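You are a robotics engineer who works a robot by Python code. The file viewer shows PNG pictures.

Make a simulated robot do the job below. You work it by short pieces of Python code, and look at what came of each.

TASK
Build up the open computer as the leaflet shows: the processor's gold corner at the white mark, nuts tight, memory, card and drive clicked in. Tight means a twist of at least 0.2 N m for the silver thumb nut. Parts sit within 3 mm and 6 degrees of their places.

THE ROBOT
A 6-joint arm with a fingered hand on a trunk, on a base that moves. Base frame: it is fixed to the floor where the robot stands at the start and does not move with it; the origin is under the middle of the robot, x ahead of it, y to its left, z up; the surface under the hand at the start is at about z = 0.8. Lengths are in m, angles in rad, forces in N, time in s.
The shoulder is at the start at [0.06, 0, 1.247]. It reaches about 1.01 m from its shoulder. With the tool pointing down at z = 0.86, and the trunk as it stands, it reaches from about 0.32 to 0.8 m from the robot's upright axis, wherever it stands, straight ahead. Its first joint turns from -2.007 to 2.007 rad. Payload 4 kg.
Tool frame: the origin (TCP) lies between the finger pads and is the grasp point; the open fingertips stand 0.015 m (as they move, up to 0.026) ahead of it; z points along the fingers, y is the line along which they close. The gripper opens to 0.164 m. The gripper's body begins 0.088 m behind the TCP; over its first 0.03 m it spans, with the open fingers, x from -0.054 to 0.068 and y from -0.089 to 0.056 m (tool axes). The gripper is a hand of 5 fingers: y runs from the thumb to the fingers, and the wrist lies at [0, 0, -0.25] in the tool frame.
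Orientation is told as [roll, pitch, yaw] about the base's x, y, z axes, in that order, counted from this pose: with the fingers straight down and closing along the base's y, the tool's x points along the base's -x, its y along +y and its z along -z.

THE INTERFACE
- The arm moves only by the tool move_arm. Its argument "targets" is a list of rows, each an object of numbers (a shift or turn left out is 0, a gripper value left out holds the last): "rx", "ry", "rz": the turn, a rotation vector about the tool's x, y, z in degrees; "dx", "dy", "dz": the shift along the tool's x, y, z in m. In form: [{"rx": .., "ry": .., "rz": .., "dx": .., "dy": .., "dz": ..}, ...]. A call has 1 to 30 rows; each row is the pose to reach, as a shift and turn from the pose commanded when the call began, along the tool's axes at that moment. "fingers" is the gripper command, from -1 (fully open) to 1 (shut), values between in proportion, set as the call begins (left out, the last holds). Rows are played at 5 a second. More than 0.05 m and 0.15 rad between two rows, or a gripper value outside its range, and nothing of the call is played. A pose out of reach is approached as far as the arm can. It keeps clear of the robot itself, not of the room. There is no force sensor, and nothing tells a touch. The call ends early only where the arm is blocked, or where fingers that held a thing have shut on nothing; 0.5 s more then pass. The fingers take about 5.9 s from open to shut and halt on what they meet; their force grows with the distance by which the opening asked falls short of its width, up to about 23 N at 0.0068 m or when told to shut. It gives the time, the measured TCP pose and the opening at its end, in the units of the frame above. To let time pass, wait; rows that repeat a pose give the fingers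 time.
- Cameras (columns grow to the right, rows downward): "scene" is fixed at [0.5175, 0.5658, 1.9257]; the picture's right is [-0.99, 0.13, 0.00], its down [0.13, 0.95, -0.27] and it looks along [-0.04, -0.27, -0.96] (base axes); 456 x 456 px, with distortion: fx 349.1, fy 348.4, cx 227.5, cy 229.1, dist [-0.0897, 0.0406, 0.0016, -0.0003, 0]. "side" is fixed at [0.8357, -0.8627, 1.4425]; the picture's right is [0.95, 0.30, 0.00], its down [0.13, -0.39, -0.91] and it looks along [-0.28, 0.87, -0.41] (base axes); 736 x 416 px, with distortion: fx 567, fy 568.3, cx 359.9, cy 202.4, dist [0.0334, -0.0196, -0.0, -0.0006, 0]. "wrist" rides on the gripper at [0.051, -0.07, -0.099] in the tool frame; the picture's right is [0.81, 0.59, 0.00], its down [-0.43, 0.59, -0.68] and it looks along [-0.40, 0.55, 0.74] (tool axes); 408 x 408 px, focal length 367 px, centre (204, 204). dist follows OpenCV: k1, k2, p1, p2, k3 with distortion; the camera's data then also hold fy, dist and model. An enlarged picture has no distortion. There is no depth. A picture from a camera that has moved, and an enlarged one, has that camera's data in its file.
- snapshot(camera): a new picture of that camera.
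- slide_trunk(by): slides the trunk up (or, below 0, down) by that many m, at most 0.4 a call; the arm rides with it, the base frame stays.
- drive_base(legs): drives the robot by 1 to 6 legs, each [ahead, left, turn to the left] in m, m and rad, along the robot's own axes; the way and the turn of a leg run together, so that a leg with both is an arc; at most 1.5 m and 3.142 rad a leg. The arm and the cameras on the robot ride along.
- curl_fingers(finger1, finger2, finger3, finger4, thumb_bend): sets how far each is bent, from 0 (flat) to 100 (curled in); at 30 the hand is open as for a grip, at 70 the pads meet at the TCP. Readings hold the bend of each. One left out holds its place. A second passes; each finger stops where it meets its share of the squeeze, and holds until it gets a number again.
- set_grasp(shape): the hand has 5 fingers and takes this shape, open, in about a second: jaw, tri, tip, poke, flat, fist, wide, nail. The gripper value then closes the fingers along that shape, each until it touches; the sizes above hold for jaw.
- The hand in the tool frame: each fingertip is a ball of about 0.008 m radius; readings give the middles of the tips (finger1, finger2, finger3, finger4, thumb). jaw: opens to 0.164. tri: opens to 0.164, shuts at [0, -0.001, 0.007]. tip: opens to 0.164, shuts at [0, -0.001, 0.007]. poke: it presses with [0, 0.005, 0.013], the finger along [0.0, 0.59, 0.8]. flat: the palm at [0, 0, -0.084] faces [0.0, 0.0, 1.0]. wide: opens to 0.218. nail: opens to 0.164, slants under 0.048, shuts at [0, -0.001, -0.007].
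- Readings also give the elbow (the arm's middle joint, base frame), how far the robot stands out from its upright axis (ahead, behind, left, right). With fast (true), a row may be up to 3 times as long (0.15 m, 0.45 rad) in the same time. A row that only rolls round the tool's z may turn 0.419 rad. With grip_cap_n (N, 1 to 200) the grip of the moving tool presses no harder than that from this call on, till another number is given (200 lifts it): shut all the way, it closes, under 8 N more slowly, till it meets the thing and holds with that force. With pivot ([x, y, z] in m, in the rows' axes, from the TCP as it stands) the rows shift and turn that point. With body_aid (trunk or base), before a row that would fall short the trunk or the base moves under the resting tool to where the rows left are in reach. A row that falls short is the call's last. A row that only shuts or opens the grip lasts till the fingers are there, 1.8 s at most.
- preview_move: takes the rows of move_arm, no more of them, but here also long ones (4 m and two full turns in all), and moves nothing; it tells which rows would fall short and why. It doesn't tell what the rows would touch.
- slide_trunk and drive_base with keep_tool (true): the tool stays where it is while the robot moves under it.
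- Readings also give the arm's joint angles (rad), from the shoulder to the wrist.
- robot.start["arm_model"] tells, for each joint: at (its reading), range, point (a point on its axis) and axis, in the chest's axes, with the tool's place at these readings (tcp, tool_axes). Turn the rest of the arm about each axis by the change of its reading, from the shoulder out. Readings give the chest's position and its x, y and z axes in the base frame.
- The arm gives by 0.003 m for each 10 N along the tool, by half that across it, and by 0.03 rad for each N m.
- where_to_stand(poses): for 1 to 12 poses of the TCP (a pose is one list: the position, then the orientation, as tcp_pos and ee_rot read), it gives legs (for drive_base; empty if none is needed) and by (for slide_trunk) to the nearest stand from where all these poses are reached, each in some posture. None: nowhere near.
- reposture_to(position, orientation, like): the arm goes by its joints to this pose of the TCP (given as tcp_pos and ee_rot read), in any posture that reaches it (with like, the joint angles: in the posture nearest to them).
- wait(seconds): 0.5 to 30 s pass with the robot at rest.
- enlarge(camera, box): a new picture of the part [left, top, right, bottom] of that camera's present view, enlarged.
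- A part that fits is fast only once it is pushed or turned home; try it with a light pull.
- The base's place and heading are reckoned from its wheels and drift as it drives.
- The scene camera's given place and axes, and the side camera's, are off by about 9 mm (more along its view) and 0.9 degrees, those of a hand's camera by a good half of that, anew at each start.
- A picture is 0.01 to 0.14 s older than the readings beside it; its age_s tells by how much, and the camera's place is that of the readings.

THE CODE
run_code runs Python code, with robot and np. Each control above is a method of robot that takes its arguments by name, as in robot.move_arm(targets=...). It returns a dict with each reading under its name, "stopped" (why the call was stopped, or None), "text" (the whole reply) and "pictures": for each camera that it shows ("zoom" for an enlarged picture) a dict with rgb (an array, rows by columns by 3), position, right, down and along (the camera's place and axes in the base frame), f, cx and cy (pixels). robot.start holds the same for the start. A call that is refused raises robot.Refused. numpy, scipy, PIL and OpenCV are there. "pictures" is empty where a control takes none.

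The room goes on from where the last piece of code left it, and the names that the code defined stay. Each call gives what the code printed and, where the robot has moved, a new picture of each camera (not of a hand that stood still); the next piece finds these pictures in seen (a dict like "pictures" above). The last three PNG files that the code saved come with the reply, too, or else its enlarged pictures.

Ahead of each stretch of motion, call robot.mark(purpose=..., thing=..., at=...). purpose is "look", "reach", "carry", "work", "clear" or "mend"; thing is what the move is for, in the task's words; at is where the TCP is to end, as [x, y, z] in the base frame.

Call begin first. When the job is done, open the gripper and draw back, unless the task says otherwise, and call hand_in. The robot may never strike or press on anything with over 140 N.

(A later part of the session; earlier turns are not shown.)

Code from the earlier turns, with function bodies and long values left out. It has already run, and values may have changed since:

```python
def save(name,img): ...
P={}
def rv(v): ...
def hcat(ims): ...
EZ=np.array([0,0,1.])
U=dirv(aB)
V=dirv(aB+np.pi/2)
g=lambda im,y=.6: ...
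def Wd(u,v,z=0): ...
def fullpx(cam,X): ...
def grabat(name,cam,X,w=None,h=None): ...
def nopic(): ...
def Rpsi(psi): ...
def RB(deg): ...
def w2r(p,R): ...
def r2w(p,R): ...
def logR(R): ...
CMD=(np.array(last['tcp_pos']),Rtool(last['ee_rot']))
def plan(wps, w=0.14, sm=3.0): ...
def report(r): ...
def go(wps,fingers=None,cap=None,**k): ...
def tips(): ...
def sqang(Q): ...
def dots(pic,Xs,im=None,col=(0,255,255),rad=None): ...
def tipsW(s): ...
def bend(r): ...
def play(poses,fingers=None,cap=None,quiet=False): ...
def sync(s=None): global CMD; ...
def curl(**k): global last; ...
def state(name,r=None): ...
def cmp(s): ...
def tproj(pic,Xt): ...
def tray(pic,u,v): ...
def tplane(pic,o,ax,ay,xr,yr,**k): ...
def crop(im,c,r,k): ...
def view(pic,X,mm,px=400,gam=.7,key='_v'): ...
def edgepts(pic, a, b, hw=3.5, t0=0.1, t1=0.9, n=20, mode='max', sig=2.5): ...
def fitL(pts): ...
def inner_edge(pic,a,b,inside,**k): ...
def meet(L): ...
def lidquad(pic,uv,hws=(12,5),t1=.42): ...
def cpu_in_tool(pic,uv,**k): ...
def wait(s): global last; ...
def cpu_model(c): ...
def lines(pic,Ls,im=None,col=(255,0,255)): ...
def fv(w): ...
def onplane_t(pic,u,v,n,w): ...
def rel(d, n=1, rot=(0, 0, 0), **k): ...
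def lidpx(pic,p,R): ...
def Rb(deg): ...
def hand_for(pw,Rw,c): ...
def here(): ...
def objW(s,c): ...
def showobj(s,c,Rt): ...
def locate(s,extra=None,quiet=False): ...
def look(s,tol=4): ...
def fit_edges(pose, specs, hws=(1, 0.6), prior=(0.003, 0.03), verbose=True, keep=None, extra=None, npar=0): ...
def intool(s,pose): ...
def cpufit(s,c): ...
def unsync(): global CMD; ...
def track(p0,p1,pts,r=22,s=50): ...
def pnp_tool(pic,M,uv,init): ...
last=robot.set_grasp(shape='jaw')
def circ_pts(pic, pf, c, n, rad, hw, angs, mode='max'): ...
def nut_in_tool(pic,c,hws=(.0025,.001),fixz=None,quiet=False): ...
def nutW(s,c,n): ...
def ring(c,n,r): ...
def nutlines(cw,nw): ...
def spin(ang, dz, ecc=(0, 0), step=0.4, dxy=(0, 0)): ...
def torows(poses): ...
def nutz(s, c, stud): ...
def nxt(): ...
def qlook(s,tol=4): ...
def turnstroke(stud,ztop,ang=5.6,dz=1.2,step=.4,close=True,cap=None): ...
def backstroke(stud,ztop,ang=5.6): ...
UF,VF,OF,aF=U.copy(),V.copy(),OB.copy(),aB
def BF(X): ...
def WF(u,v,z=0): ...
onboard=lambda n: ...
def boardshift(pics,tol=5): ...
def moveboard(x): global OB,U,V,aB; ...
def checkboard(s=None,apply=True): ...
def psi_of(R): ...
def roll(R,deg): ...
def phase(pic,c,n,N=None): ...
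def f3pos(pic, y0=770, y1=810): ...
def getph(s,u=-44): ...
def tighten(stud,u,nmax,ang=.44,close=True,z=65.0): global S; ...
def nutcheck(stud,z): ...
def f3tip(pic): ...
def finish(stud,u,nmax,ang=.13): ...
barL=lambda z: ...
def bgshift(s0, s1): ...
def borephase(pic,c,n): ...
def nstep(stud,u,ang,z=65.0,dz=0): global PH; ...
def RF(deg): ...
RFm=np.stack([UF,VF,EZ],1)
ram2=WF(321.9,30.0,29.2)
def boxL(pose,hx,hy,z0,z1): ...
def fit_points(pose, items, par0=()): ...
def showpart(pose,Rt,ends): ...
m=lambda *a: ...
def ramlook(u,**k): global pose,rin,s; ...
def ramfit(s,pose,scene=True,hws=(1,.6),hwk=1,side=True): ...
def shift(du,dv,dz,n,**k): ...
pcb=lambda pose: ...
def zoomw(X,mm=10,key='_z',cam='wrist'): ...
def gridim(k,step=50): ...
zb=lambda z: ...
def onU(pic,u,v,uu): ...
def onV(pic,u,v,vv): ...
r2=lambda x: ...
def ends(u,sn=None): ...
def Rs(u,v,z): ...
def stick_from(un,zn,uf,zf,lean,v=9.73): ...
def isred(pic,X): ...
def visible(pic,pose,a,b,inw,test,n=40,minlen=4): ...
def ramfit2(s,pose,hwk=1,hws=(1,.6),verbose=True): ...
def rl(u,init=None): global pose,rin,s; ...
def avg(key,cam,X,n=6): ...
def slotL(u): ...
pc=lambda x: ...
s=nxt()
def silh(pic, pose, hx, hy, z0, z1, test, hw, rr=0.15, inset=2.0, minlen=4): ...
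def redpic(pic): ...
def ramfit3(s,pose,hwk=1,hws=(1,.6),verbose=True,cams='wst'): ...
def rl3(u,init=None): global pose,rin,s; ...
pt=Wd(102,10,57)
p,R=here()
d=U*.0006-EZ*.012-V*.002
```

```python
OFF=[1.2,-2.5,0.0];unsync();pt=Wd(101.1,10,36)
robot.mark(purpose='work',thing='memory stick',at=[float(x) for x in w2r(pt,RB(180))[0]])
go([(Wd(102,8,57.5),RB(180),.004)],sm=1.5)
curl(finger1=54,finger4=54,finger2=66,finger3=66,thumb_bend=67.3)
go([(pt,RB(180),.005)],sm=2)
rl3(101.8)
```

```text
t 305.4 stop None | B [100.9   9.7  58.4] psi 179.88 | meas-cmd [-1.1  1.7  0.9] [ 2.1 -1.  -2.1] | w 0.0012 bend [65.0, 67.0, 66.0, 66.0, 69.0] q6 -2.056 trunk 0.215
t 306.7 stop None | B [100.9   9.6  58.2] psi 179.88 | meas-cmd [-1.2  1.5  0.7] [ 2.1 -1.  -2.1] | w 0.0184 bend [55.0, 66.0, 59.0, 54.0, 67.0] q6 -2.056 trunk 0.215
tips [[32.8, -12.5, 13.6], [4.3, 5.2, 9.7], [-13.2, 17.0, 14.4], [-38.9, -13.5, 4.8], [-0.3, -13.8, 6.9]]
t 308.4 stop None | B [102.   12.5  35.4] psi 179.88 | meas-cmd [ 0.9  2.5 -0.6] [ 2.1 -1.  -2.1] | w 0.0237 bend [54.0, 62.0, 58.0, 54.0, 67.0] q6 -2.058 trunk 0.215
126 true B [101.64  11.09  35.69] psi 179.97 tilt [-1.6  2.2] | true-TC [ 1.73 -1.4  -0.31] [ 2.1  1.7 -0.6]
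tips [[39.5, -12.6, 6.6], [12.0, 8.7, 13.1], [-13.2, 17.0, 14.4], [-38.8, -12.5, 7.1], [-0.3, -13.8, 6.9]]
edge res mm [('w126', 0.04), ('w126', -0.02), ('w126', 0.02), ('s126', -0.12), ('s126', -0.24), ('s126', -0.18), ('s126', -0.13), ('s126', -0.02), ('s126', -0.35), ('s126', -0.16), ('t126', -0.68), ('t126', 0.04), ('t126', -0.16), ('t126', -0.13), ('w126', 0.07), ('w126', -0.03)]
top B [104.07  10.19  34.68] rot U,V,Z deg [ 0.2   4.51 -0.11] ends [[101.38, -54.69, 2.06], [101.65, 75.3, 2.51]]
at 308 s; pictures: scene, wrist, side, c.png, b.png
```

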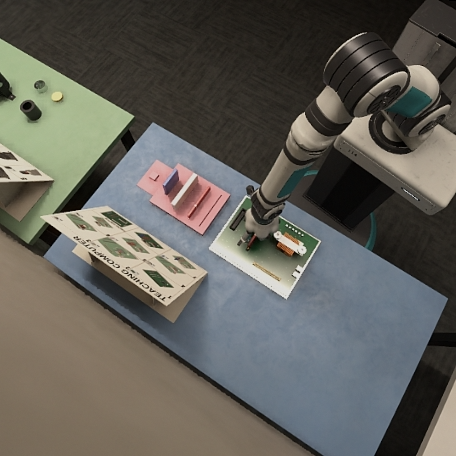

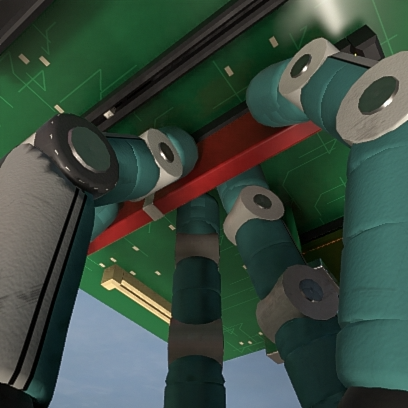

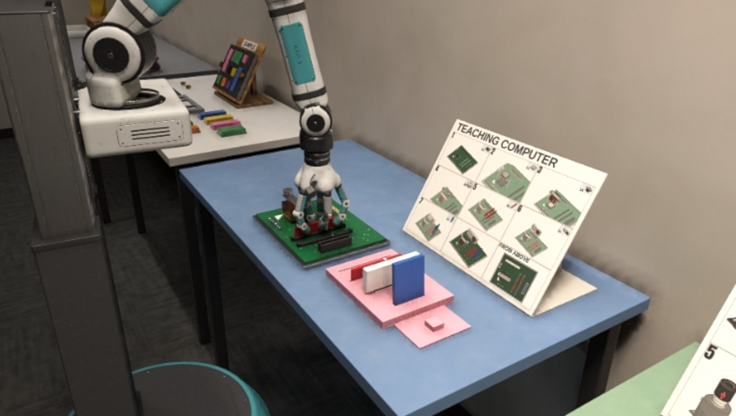

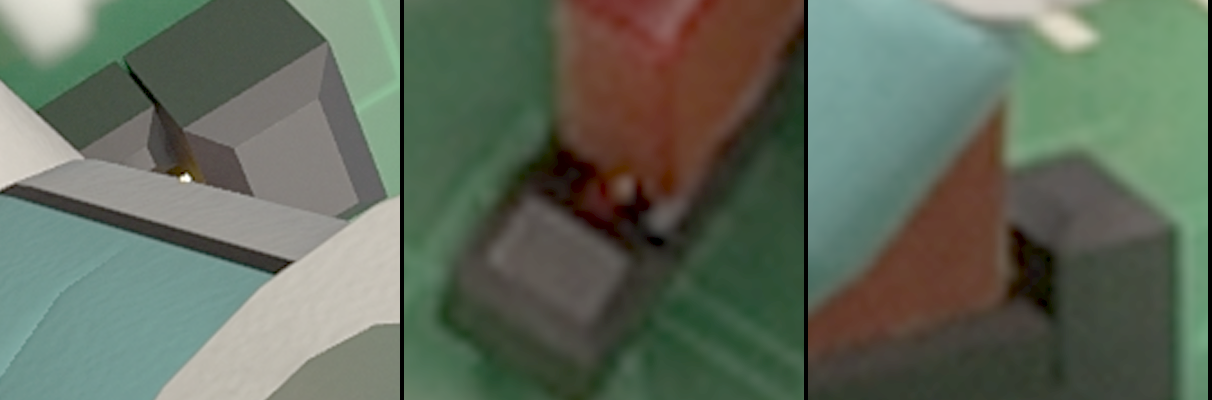

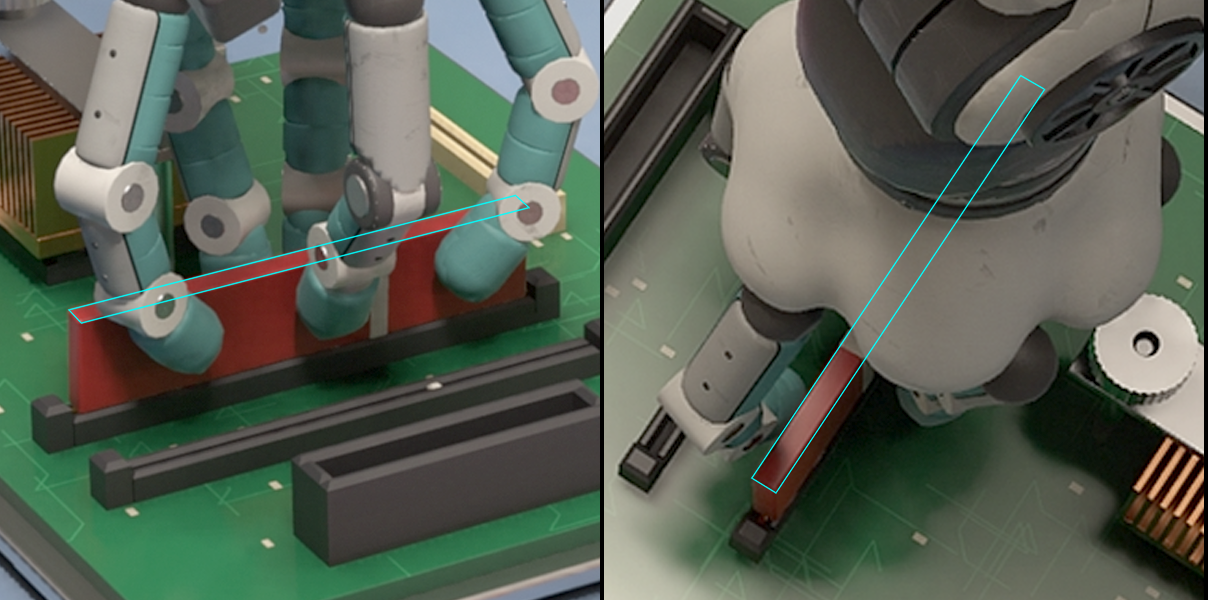

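```python
curl(finger1=58.5,finger4=58.5,finger2=69.5,finger3=69.5,thumb_bend=69.6)
p,R=here()
go([(p+EZ*.003-U*.0003,R,.0007)],sm=1.)
rl3(101.8,init=stick_from(102.1,2.6,102.2,2.8,0))
```

```text
t 309.3 stop None | B [102.   12.1  35.4] psi 179.88 | meas-cmd [ 0.3  1.  -0.3] [-0.1 -2.7 -1.5] | w 0.0156 bend [58.0, 60.0, 58.0, 58.0, 69.0] q6 -2.056 trunk 0.215
tips [[31.6, -9.6, 7.3], [11.2, 15.2, 13.9], [-13.2, 17.0, 14.4], [-29.6, -10.0, 6.0], [-0.5, -9.6, 7.5]]
t 310.7 stop None | B [100.4  11.2  38.7] psi 179.88 | meas-cmd [-1.   0.1  0. ] [-0.1 -2.7 -1.5] | w 0.0157 bend [58.0, 60.0, 58.0, 58.0, 69.0] q6 -2.054 trunk 0.215
127 true B [101.04  11.46  38.65] psi 179.98 tilt [-1.6  2. ] | true-TC [ 1.43 -1.04 -0.34] [ 1.9  1.6 -0.4]
tips [[31.6, -9.6, 7.3], [11.2, 15.2, 13.9], [-13.2, 17.0, 14.4], [-31.3, -9.8, 7.5], [-0.5, -9.6, 7.5]]
edge res mm [('w127', 0.01), ('w127', -0.08), ('w127', -0.05), ('w127', -0.16), ('s127', 0.06), ('s127', 0.01), ('s127', 0.07), ('s127', 0.18), ('s127', 0.24), ('s127', -0.14), ('s127', 0.18), ('t127', -0.72), ('t127', -0.13), ('t127', -0.31), ('t127', -0.04), ('w127', -0.02), ('w127', -0.12)]
top B [99.91  9.7  35.32] rot U,V,Z deg [-0.05 -4.5  -0.  ] ends [[102.46, -55.33, 2.99], [102.46, 74.67, 2.86]]
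at 311 s; pictures: scene, wrist, side, c.png, b.png
```

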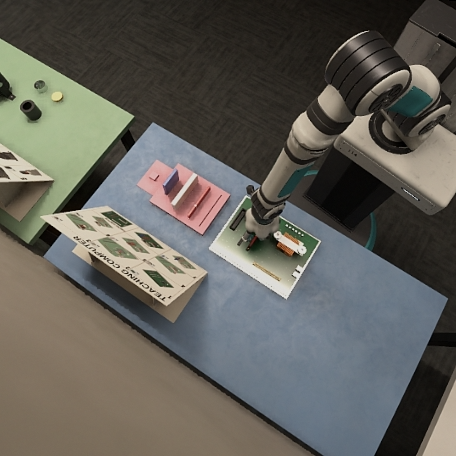

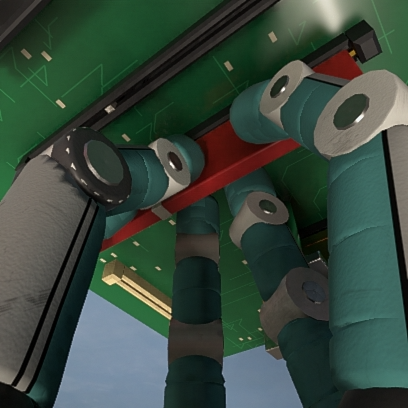

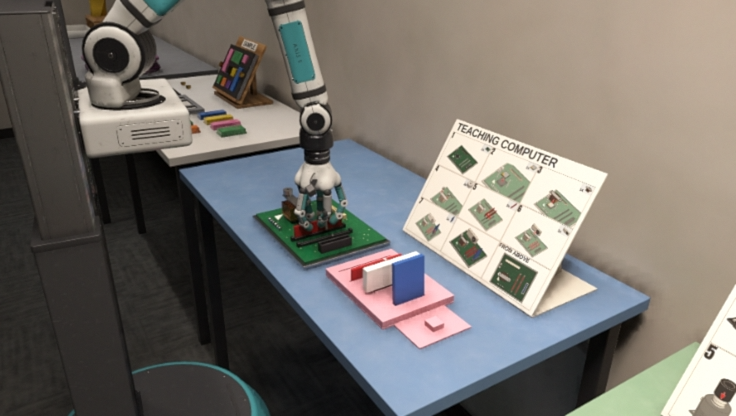

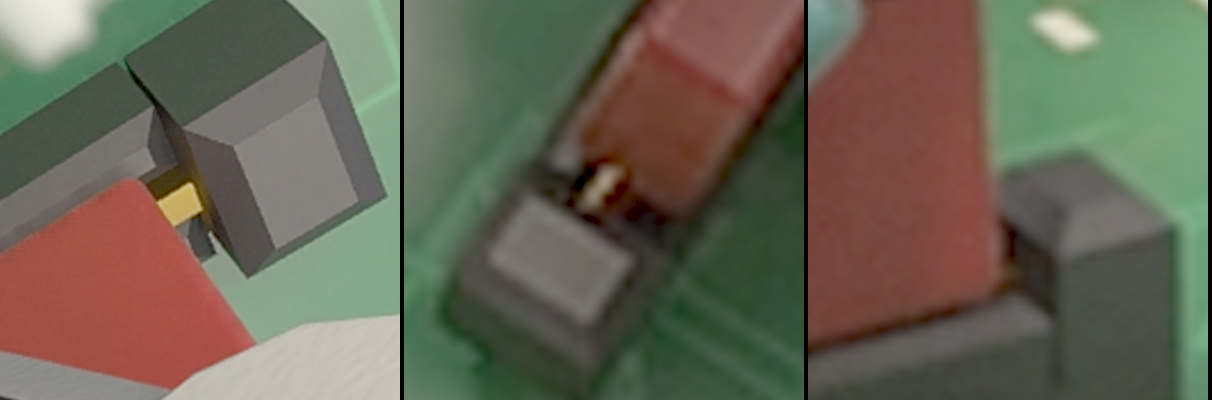

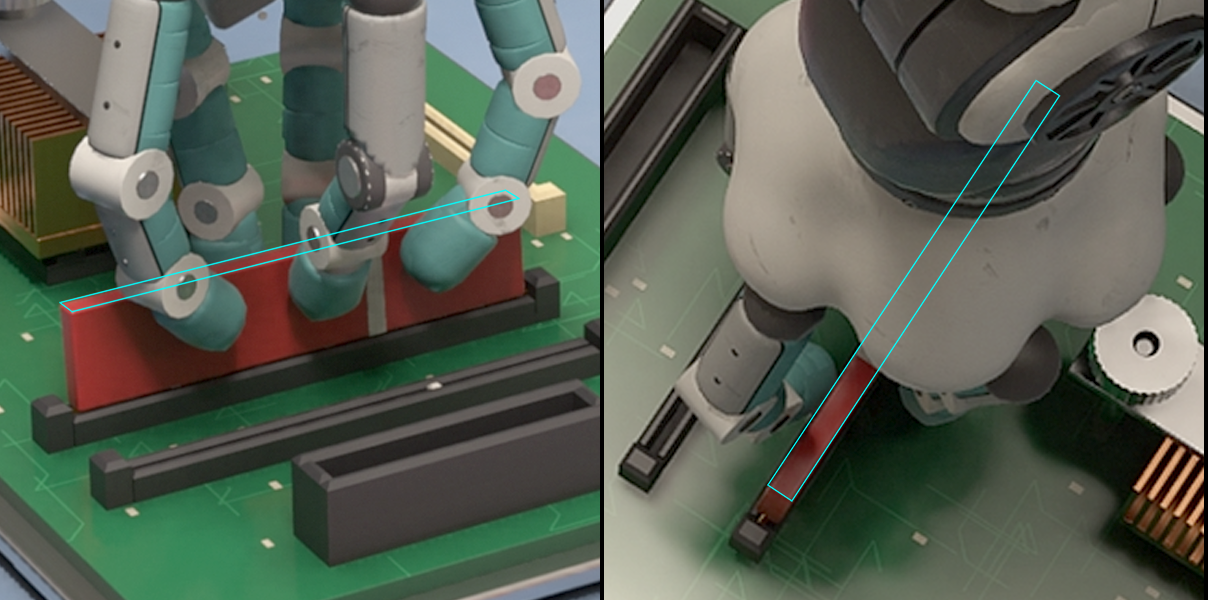

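```python
curl(finger2=57,finger3=57)
curl(finger2=70.5,finger3=70.5)
p,R=here()
play([w2r(p+U*.0003*min(1,i/3)-EZ*.002*min(1,i/3),R) for i in range(1,7)]);tips()
rl3(101.8,init=stick_from(102.1,2.6,102.2,2.8,0))
```

```text
t 311.6 stop None | B [100.4  11.2  38.6] psi 179.88 | meas-cmd [-0.6 -0.3 -0. ] [ 0.1 -2.6 -1.7] | w 0.0157 bend [58.0, 60.0, 58.0, 58.0, 69.0] q6 -2.054 trunk 0.215
tips [[31.6, -9.6, 7.3], [11.2, 15.2, 13.9], [-13.2, 17.0, 14.4], [-31.3, -9.8, 7.5], [-0.5, -9.6, 7.5]]
t 312.5 stop None | B [100.4  11.2  38.6] psi 179.88 | meas-cmd [-0.6 -0.3 -0. ] [ 0.1 -2.6 -1.7] | w 0.0157 bend [58.0, 60.0, 58.0, 58.0, 69.0] q6 -2.054 trunk 0.215
tips [[31.6, -9.6, 7.3], [11.2, 15.2, 13.9], [-13.2, 17.0, 14.4], [-31.3, -9.8, 7.5], [-0.5, -9.6, 7.5]]
t 313.8 stop None | B [100.9  11.7  37.4] psi 179.88 | meas-cmd [-0.5  0.2  0.8] [ 0.1 -2.6 -1.7] | w 0.0157 bend [58.0, 60.0, 58.0, 58.0, 69.0] q6 -2.056 trunk 0.215
tips [[31.6, -9.6, 7.3], [11.2, 15.2, 13.9], [-13.2, 17.0, 14.4], [-31.3, -9.8, 7.5], [-0.5, -9.6, 7.5]]
128 true B [100.98  10.74  37.41] psi 179.98 tilt [-1.4  2.1] | true-TC [ 1.08 -1.77  0.41] [ 2.1  1.5 -0.4]
tips [[31.6, -9.6, 7.3], [11.2, 15.2, 13.9], [-13.2, 17.0, 14.4], [-31.3, -9.8, 7.5], [-0.5, -9.6, 7.5]]
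edge res mm [('w128', 0.01), ('w128', -0.06), ('w128', -0.06), ('w128', -0.15), ('s128', 0.03), ('s128', 0.04), ('s128', 0.02), ('s128', 0.21), ('s128', 0.23), ('s128', -0.14), ('s128', 0.2), ('t128', -0.72), ('t128', -0.09), ('t128', -0.32), ('t128', -0.05), ('w128', -0.02), ('w128', -0.12)]
top B [99.89  9.71 35.33] rot U,V,Z deg [-0.11 -4.55  0.03] ends [[102.49, -55.35, 3.05], [102.44, 74.65, 2.81]]
at 314 s; pictures: scene, wrist, side, c.png, b.png
```

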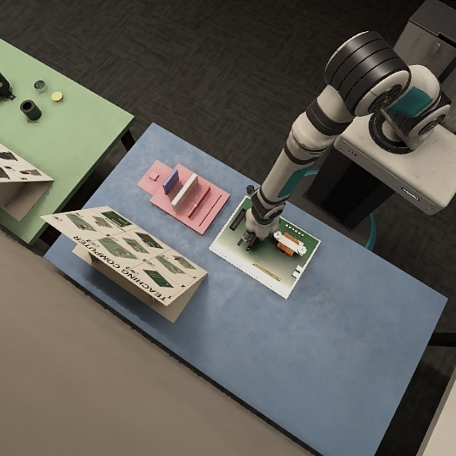

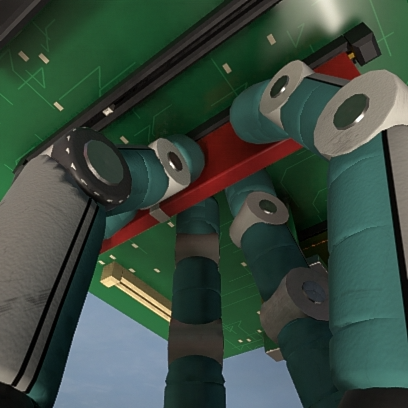

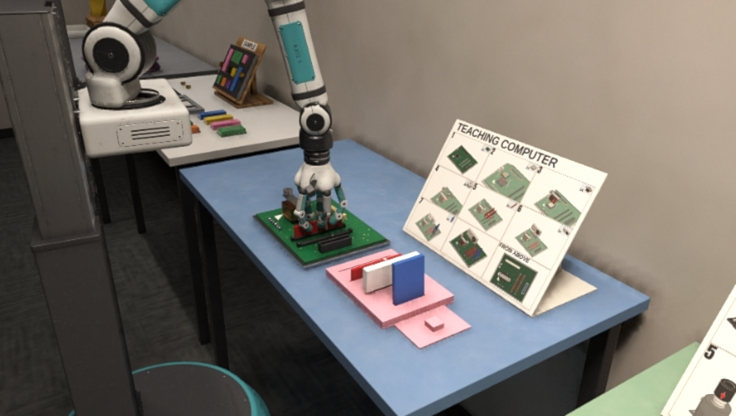

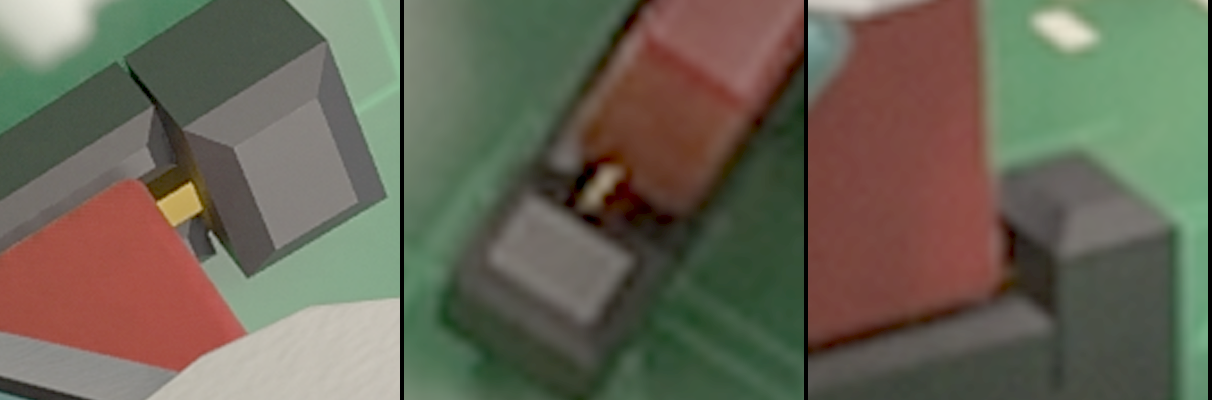

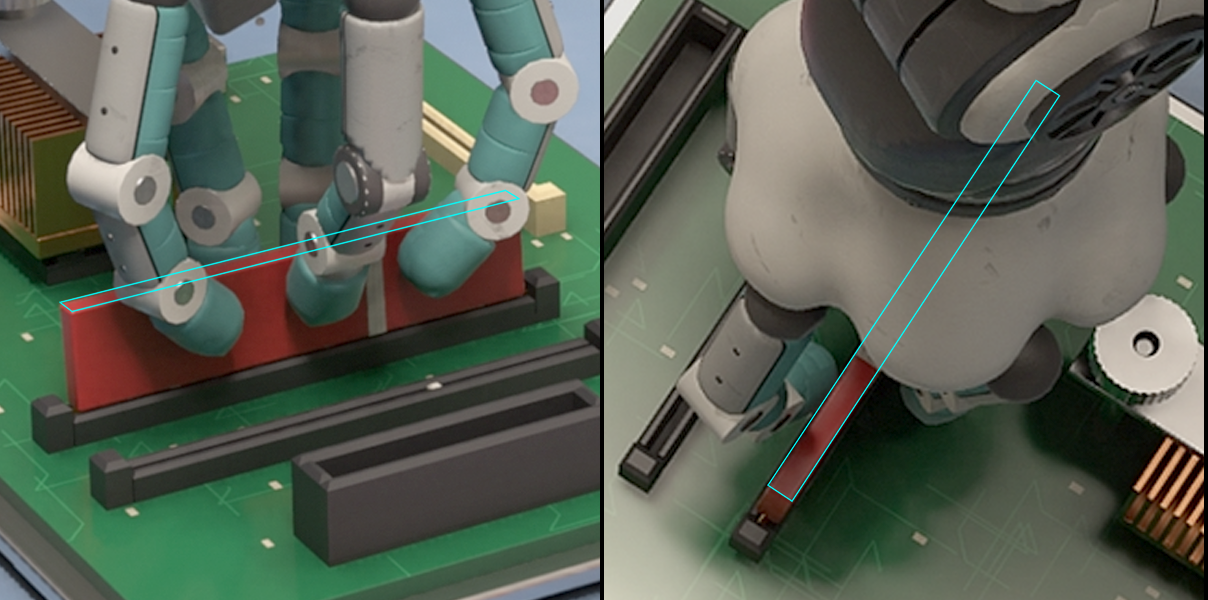

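```python
print(last['text'][:400])
fr=lambda r:float(np.clip(1-2*(r-8)/82,-1,1))
print(fr(33),fv(.044))
p,R=here()
play([w2r(p+V*.002*i/5,R) for i in range(1,6)],fingers=fr(33));tips()
```

```text
clock: 313.8
tcp_pos: [0.3664, 0.2643, 0.8521]
ee_rot: [-0.001, -0.002, 0.866]
grip_width: 0.0157
shape: fingers
bend: [58.0, 60.0, 58.0, 58.0, 69.0]
fingertips: [[0.0316, -0.0096, 0.0073], [0.0112, 0.0152, 0.0139], [-0.0132, 0.017, 0.0144], [-0.0313, -0.0098, 0.0075], [-0.0005, -0.0096, 0.0075]]
joint angles: [0.361, 0.714, 0.0, 2.201, 0.009, 0.223, -2.056]
elbow: [0.2481, 0.211, 1.4891]
joints a
0.3902439024390244 0.46341463414634154
t 316.1 stop None | B [102.4  12.1  36.4] psi -179.72 | meas-cmd [ 1.4 -0.6 -1. ] [-1.1  3.5  5.3] | w 0.0505 bend [58.0, 57.0, 58.0, 58.0, 58.0] q6 -2.065 trunk 0.215
tips [[31.0, -10.2, 5.6], [21.6, 27.0, 7.0], [-19.6, 26.3, 6.5], [-32.6, -9.7, 6.7], [0.2, -33.3, 6.2]]
at 316 s; pictures: scene, wrist, side
```

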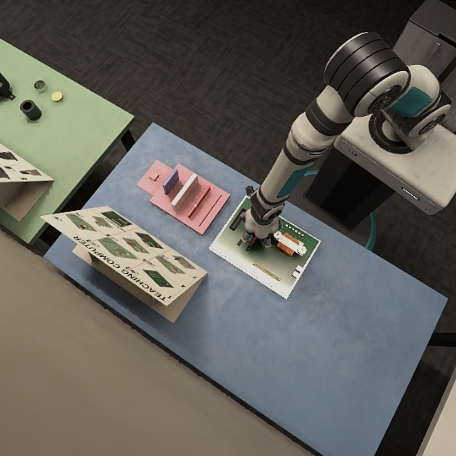

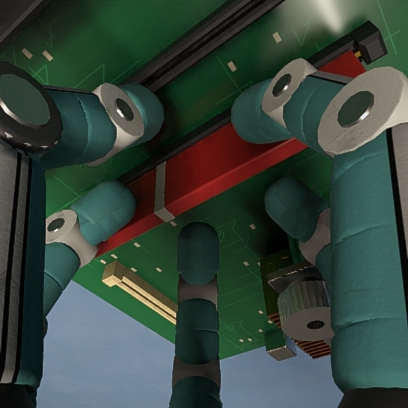

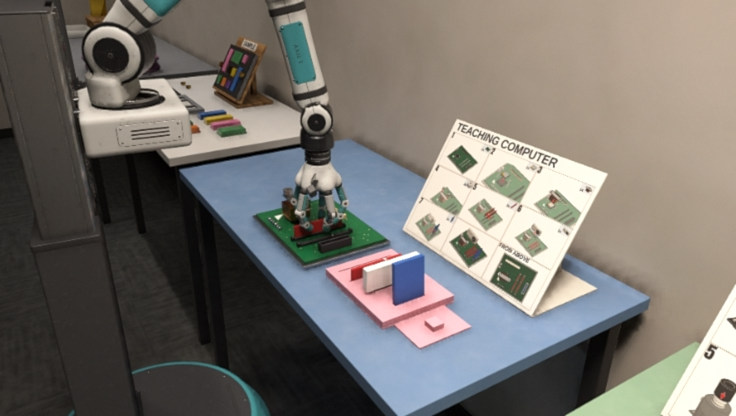

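```python
curl(finger1=58.5,finger4=58.5,finger2=70.5,finger3=70.5,thumb_bend=69.6);wait(1.2)
rl3(101.8,init=stick_from(102.1,2.6,102.2,2.8,0))
```

```text
t 317.4 stop None | B [101.4  15.3  37.7] psi 179.88 | meas-cmd [0.4 2.5 0.3] [-0.1  0.6 -1.7] | w 0.0161 bend [58.0, 62.0, 66.0, 58.0, 69.0] q6 -2.053 trunk 0.215
tips [[31.0, -10.2, 5.6], [14.0, 19.6, 7.8], [-8.4, 11.9, 7.4], [-30.6, -9.7, 7.2], [-0.2, -10.0, 7.4]]
t 318.8 stop None | B [101.6  15.3  37.6] psi 179.88 | meas-cmd [0.6 2.6 0.2] [-0.1  2.6 -1.7] | w 0.0157 bend [58.0, 62.0, 67.0, 58.0, 69.0] q6 -2.053 trunk 0.215
tips [[30.8, -9.5, 6.8], [14.0, 19.6, 7.8], [-5.9, 9.1, 7.9], [-30.9, -10.7, 6.2], [-0.2, -10.0, 7.4]]
129 true B [101.52  14.41  37.13] psi -179.95 tilt [-1.7  1.1] | true-TC [ 1.59 -0.09  0.13] [1.1 1.7 0.8]
tips [[30.8, -9.5, 6.8], [14.0, 19.6, 7.8], [-5.9, 9.1, 7.9], [-30.9, -10.7, 6.2], [-0.2, -10.0, 7.4]]
edge res mm [('w129', -0.06), ('w129', 0.03), ('w129', -0.08), ('s129', 0.13), ('s129', -0.05), ('s129', 0.02), ('s129', 0.12), ('s129', 0.04), ('s129', -0.25), ('s129', 0.06), ('t129', -0.74), ('t129', 0.17), ('t129', 0.33), ('w129', 0.0), ('w129', -0.1)]
top B [101.65   9.75  35.42] rot U,V,Z deg [-0.03 -2.02  0.07] ends [[102.87, -55.27, 2.98], [102.72, 74.73, 2.9]]
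at 319 s; pictures: scene, wrist, side, c.png, b.png
```

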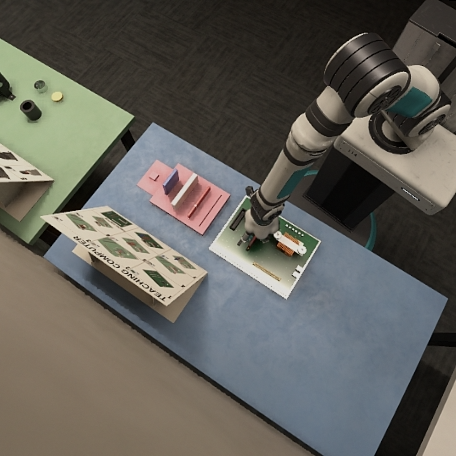

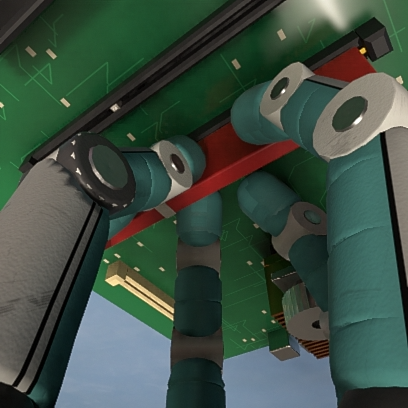

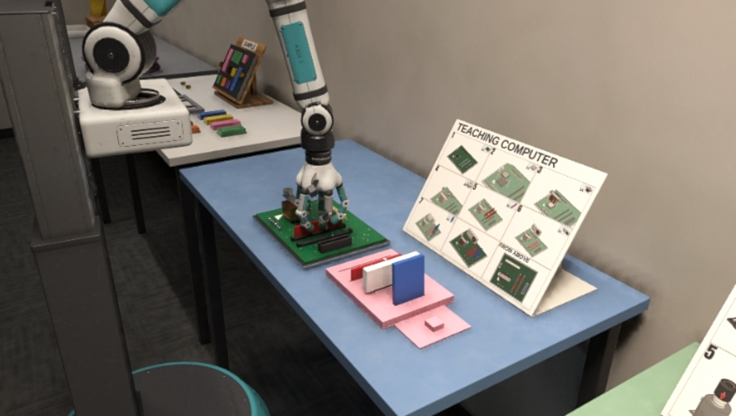

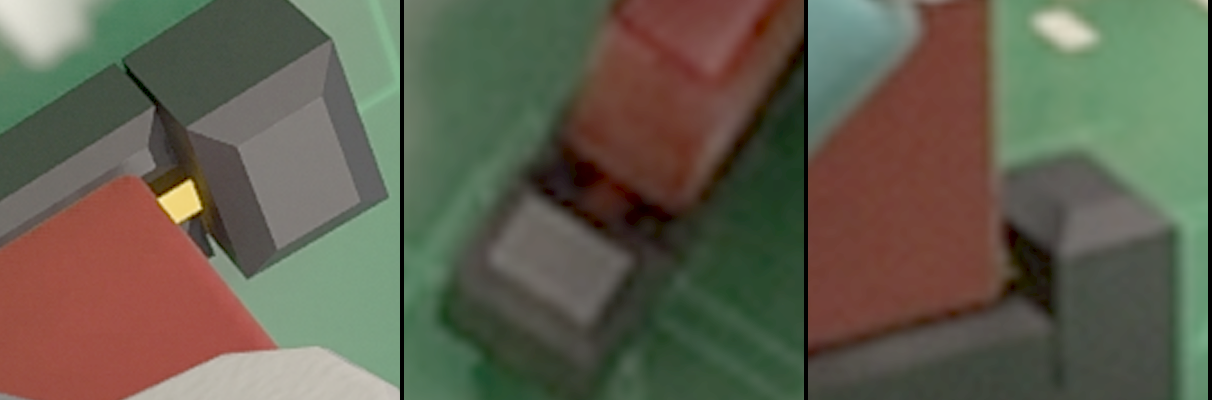

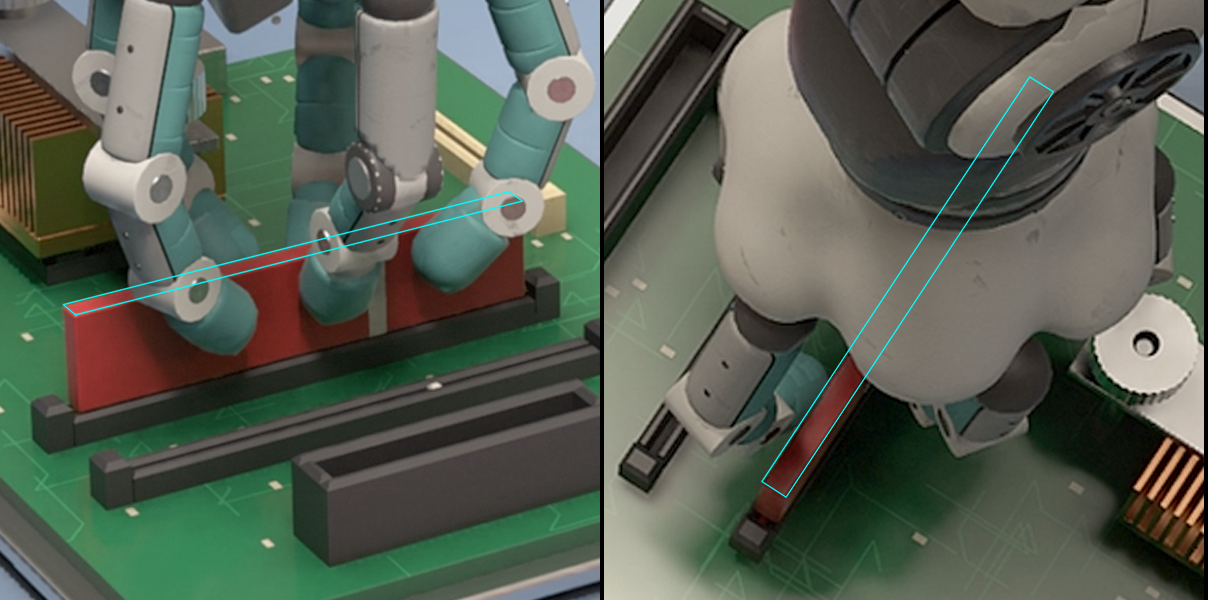

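```python
checkboard(apply=False)
p,R=here()
go([(p+EZ*.0028+U*.0004-V*.0008,R,.0007)],sm=1.)
rl3(101.8)
save('a.png',hcat([P[view(k,Wd(44,0,58),25,450,key='_a')]['rgb'] for k in ('w105','w'+s,'t119','t'+s)]))
```

```text
['tb', 'sb'] 42 shift U,V mm, turn mrad [-0.01 -0.    0.06] inl 0.98
board since start [-1.61 -1.29] -0.21
t 320.1 stop None | B [101.5  12.5  38.5] psi 179.88 | meas-cmd [-0.4 -1.1 -1.4] [ 0.9  0.3 -2.9] | w 0.0156 bend [58.0, 62.0, 67.0, 58.0, 69.0] q6 -2.056 trunk 0.215
130 true B [101.27  13.36  38.55] psi -179.95 tilt [-1.2  2.3] | true-TC [ 0.95 -0.35 -1.24] [2.2 1.3 0.9]
tips [[30.2, -10.2, 6.8], [14.0, 19.6, 7.8], [-7.2, 10.6, 8.6], [-30.9, -10.7, 6.2], [-0.2, -10.0, 7.4]]
edge res mm [('w130', -0.06), ('w130', 0.06), ('w130', -0.14), ('s130', 0.27), ('s130', 0.12), ('s130', -0.11), ('s130', 0.16), ('s130', 0.41), ('s130', -0.4), ('s130', 0.26), ('t130', -0.56), ('t130', 0.62), ('t130', 0.43), ('w130', -0.06), ('w130', -0.12)]
top B [100.89   9.95  35.22] rot U,V,Z deg [-0.63 -4.08  0.6 ] ends [[103.85, -55.39, 3.54], [102.55, 74.6, 2.08]]
at 320 s; pictures: scene, wrist, side, c.png, b.png, a.png
```

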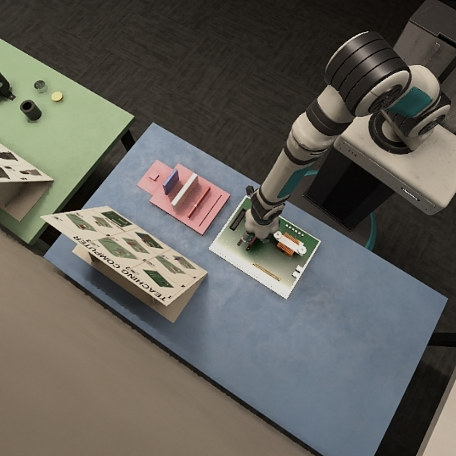

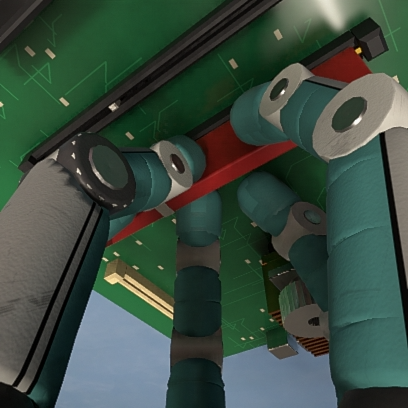

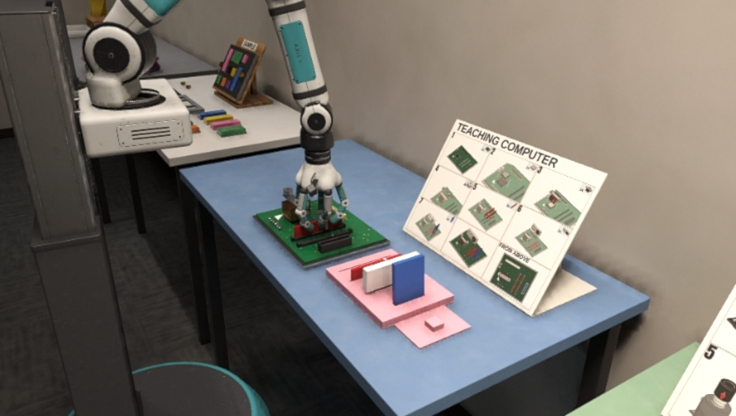

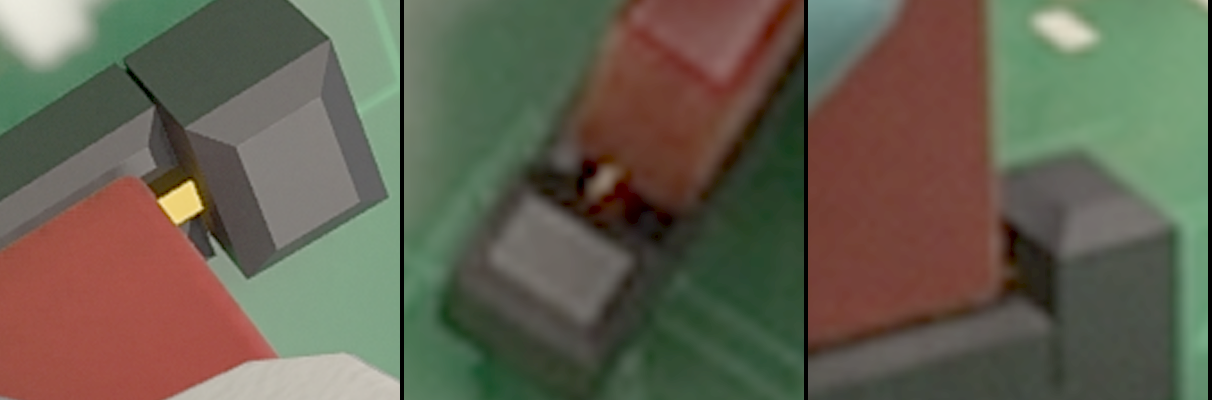

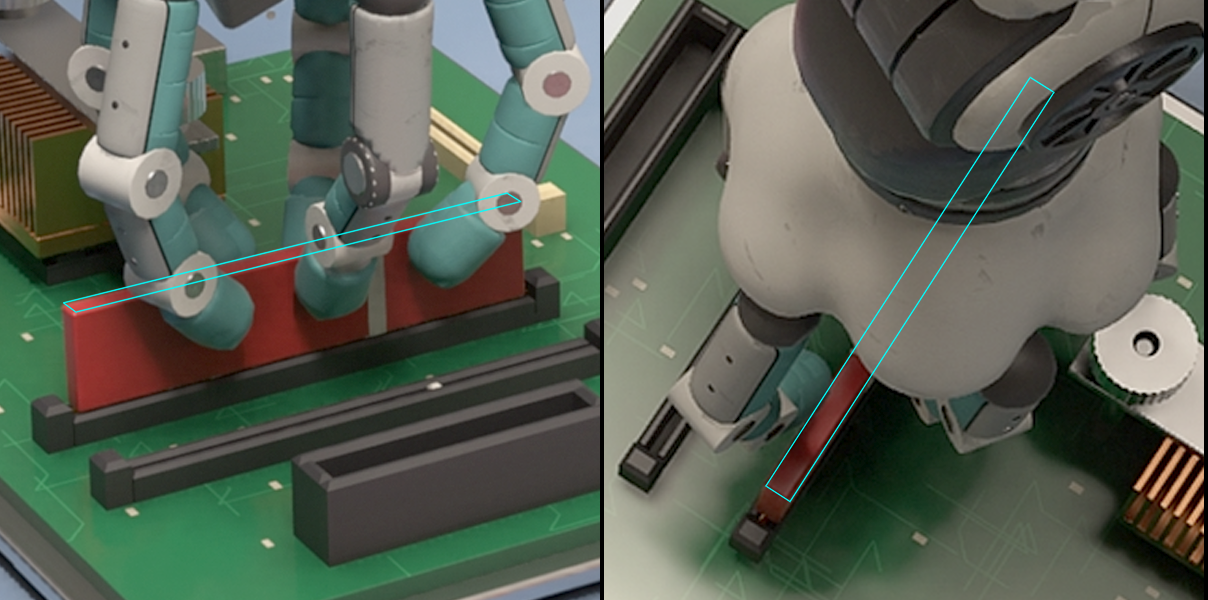

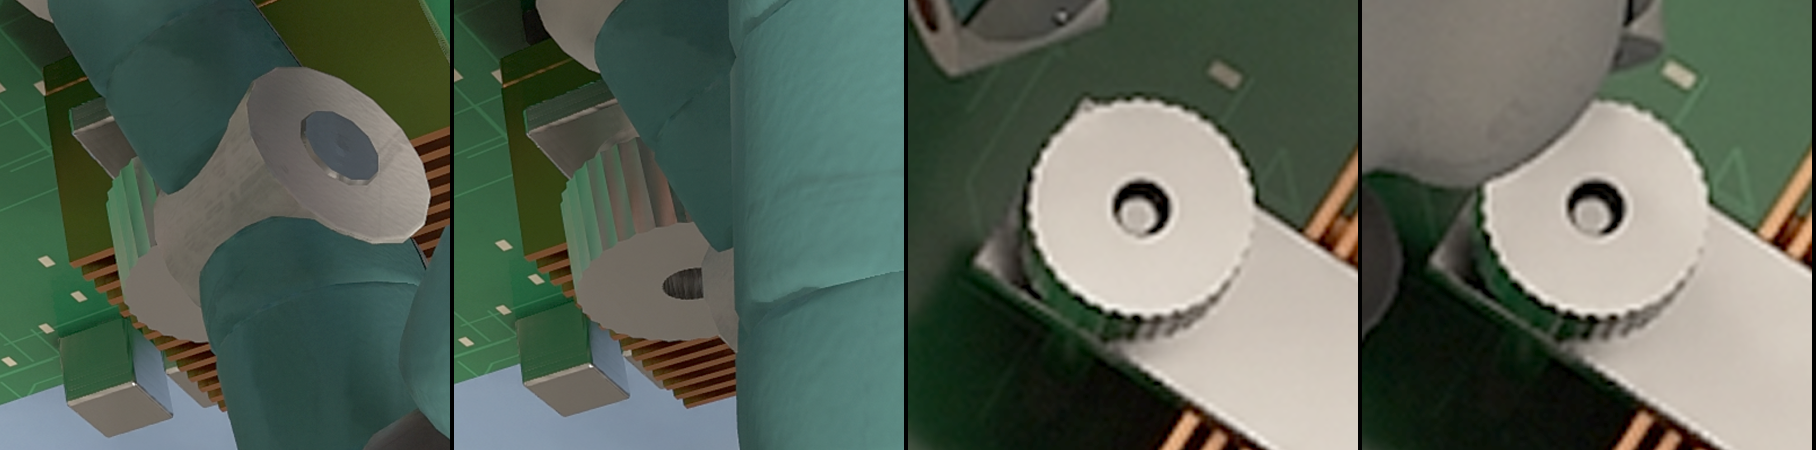

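```python
OFF=[1.2,-2.3,0.0];unsync()
Rg=rv(VF*np.radians(-11))@RF(180)
pad=WF(321.9,30,29.2-6)           # where the tips' middles are to be
pg=pad-Rg@m(0,0.5,7)
robot.mark(purpose='clear',thing='memory stick',at=[float(x) for x in w2r(Wd(102,12,60),RB(180))[0]])
curl(finger1=50,finger4=50,finger2=63.5,finger3=63.5,thumb_bend=66.5)
robot.mark(purpose='reach',thing='second memory stick',at=[float(x) for x in w2r(pg,Rg)[0]])
go([(Wd(102,12,62),RB(180),.009),(Wd(125,13,70),RB(180),.02),(pg+EZ*.04-UF*.015,Rg,.03),(pg+EZ*.021,Rg,.012)])
s=nxt();qlook(s);grabat(s,'side',ram2);grabat(s,'scene',ram2);tips()
pose=(ram2,RFm)
save('a.png',lines('w'+s,boxL(pose,3.5,62.5,0,-26.45)+boxL((WF(376.5,29.8,58.5),RFm),9,65,0,-50),im=g(P['w'+s]['rgb'],.7)))
save('b.png',hcat([lines(view(c+s,ram2,75,600,key='_a'),boxL(pose,3.5,62.5,0,-26.45)[:1],col=(0,255,255)) for c in 'st']))
```

```text
t 321.1 stop None | B [101.2  13.3  40.9] psi 179.88 | meas-cmd [-0.3  1.9  1.1] [ 2.   2.  -2.1] | w 0.0313 bend [50.0, 63.0, 62.0, 50.0, 66.0] q6 -2.054 trunk 0.215
tips [[46.2, -14.7, 6.7], [13.9, 17.3, 6.5], [-13.5, 18.2, 7.8], [-46.2, -14.8, 6.6], [0.7, -17.4, 6.9]]
t 324.8 stop None | B [323.1  32.2  50.2] psi 179.95 | meas-cmd [ 0.6 -0.3 -1. ] [-0.9 -1.  -4.7] | w 0.0314 bend [50.0, 63.0, 63.0, 50.0, 66.0] q6 -1.969 trunk 0.215
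131 true B [322.28  32.31  50.27] psi -179.99 tilt [191.3  -0.2] | true-TC [ 0.93 -2.45 -0.9 ] [-0.2 -0.5 -3.5]
tips [[46.2, -14.7, 6.7], [13.9, 17.3, 6.5], [-13.7, 17.5, 7.3], [-46.2, -14.8, 6.6], [0.7, -17.4, 6.9]]
at 325 s; pictures: scene, wrist, side, a.png, b.png
```

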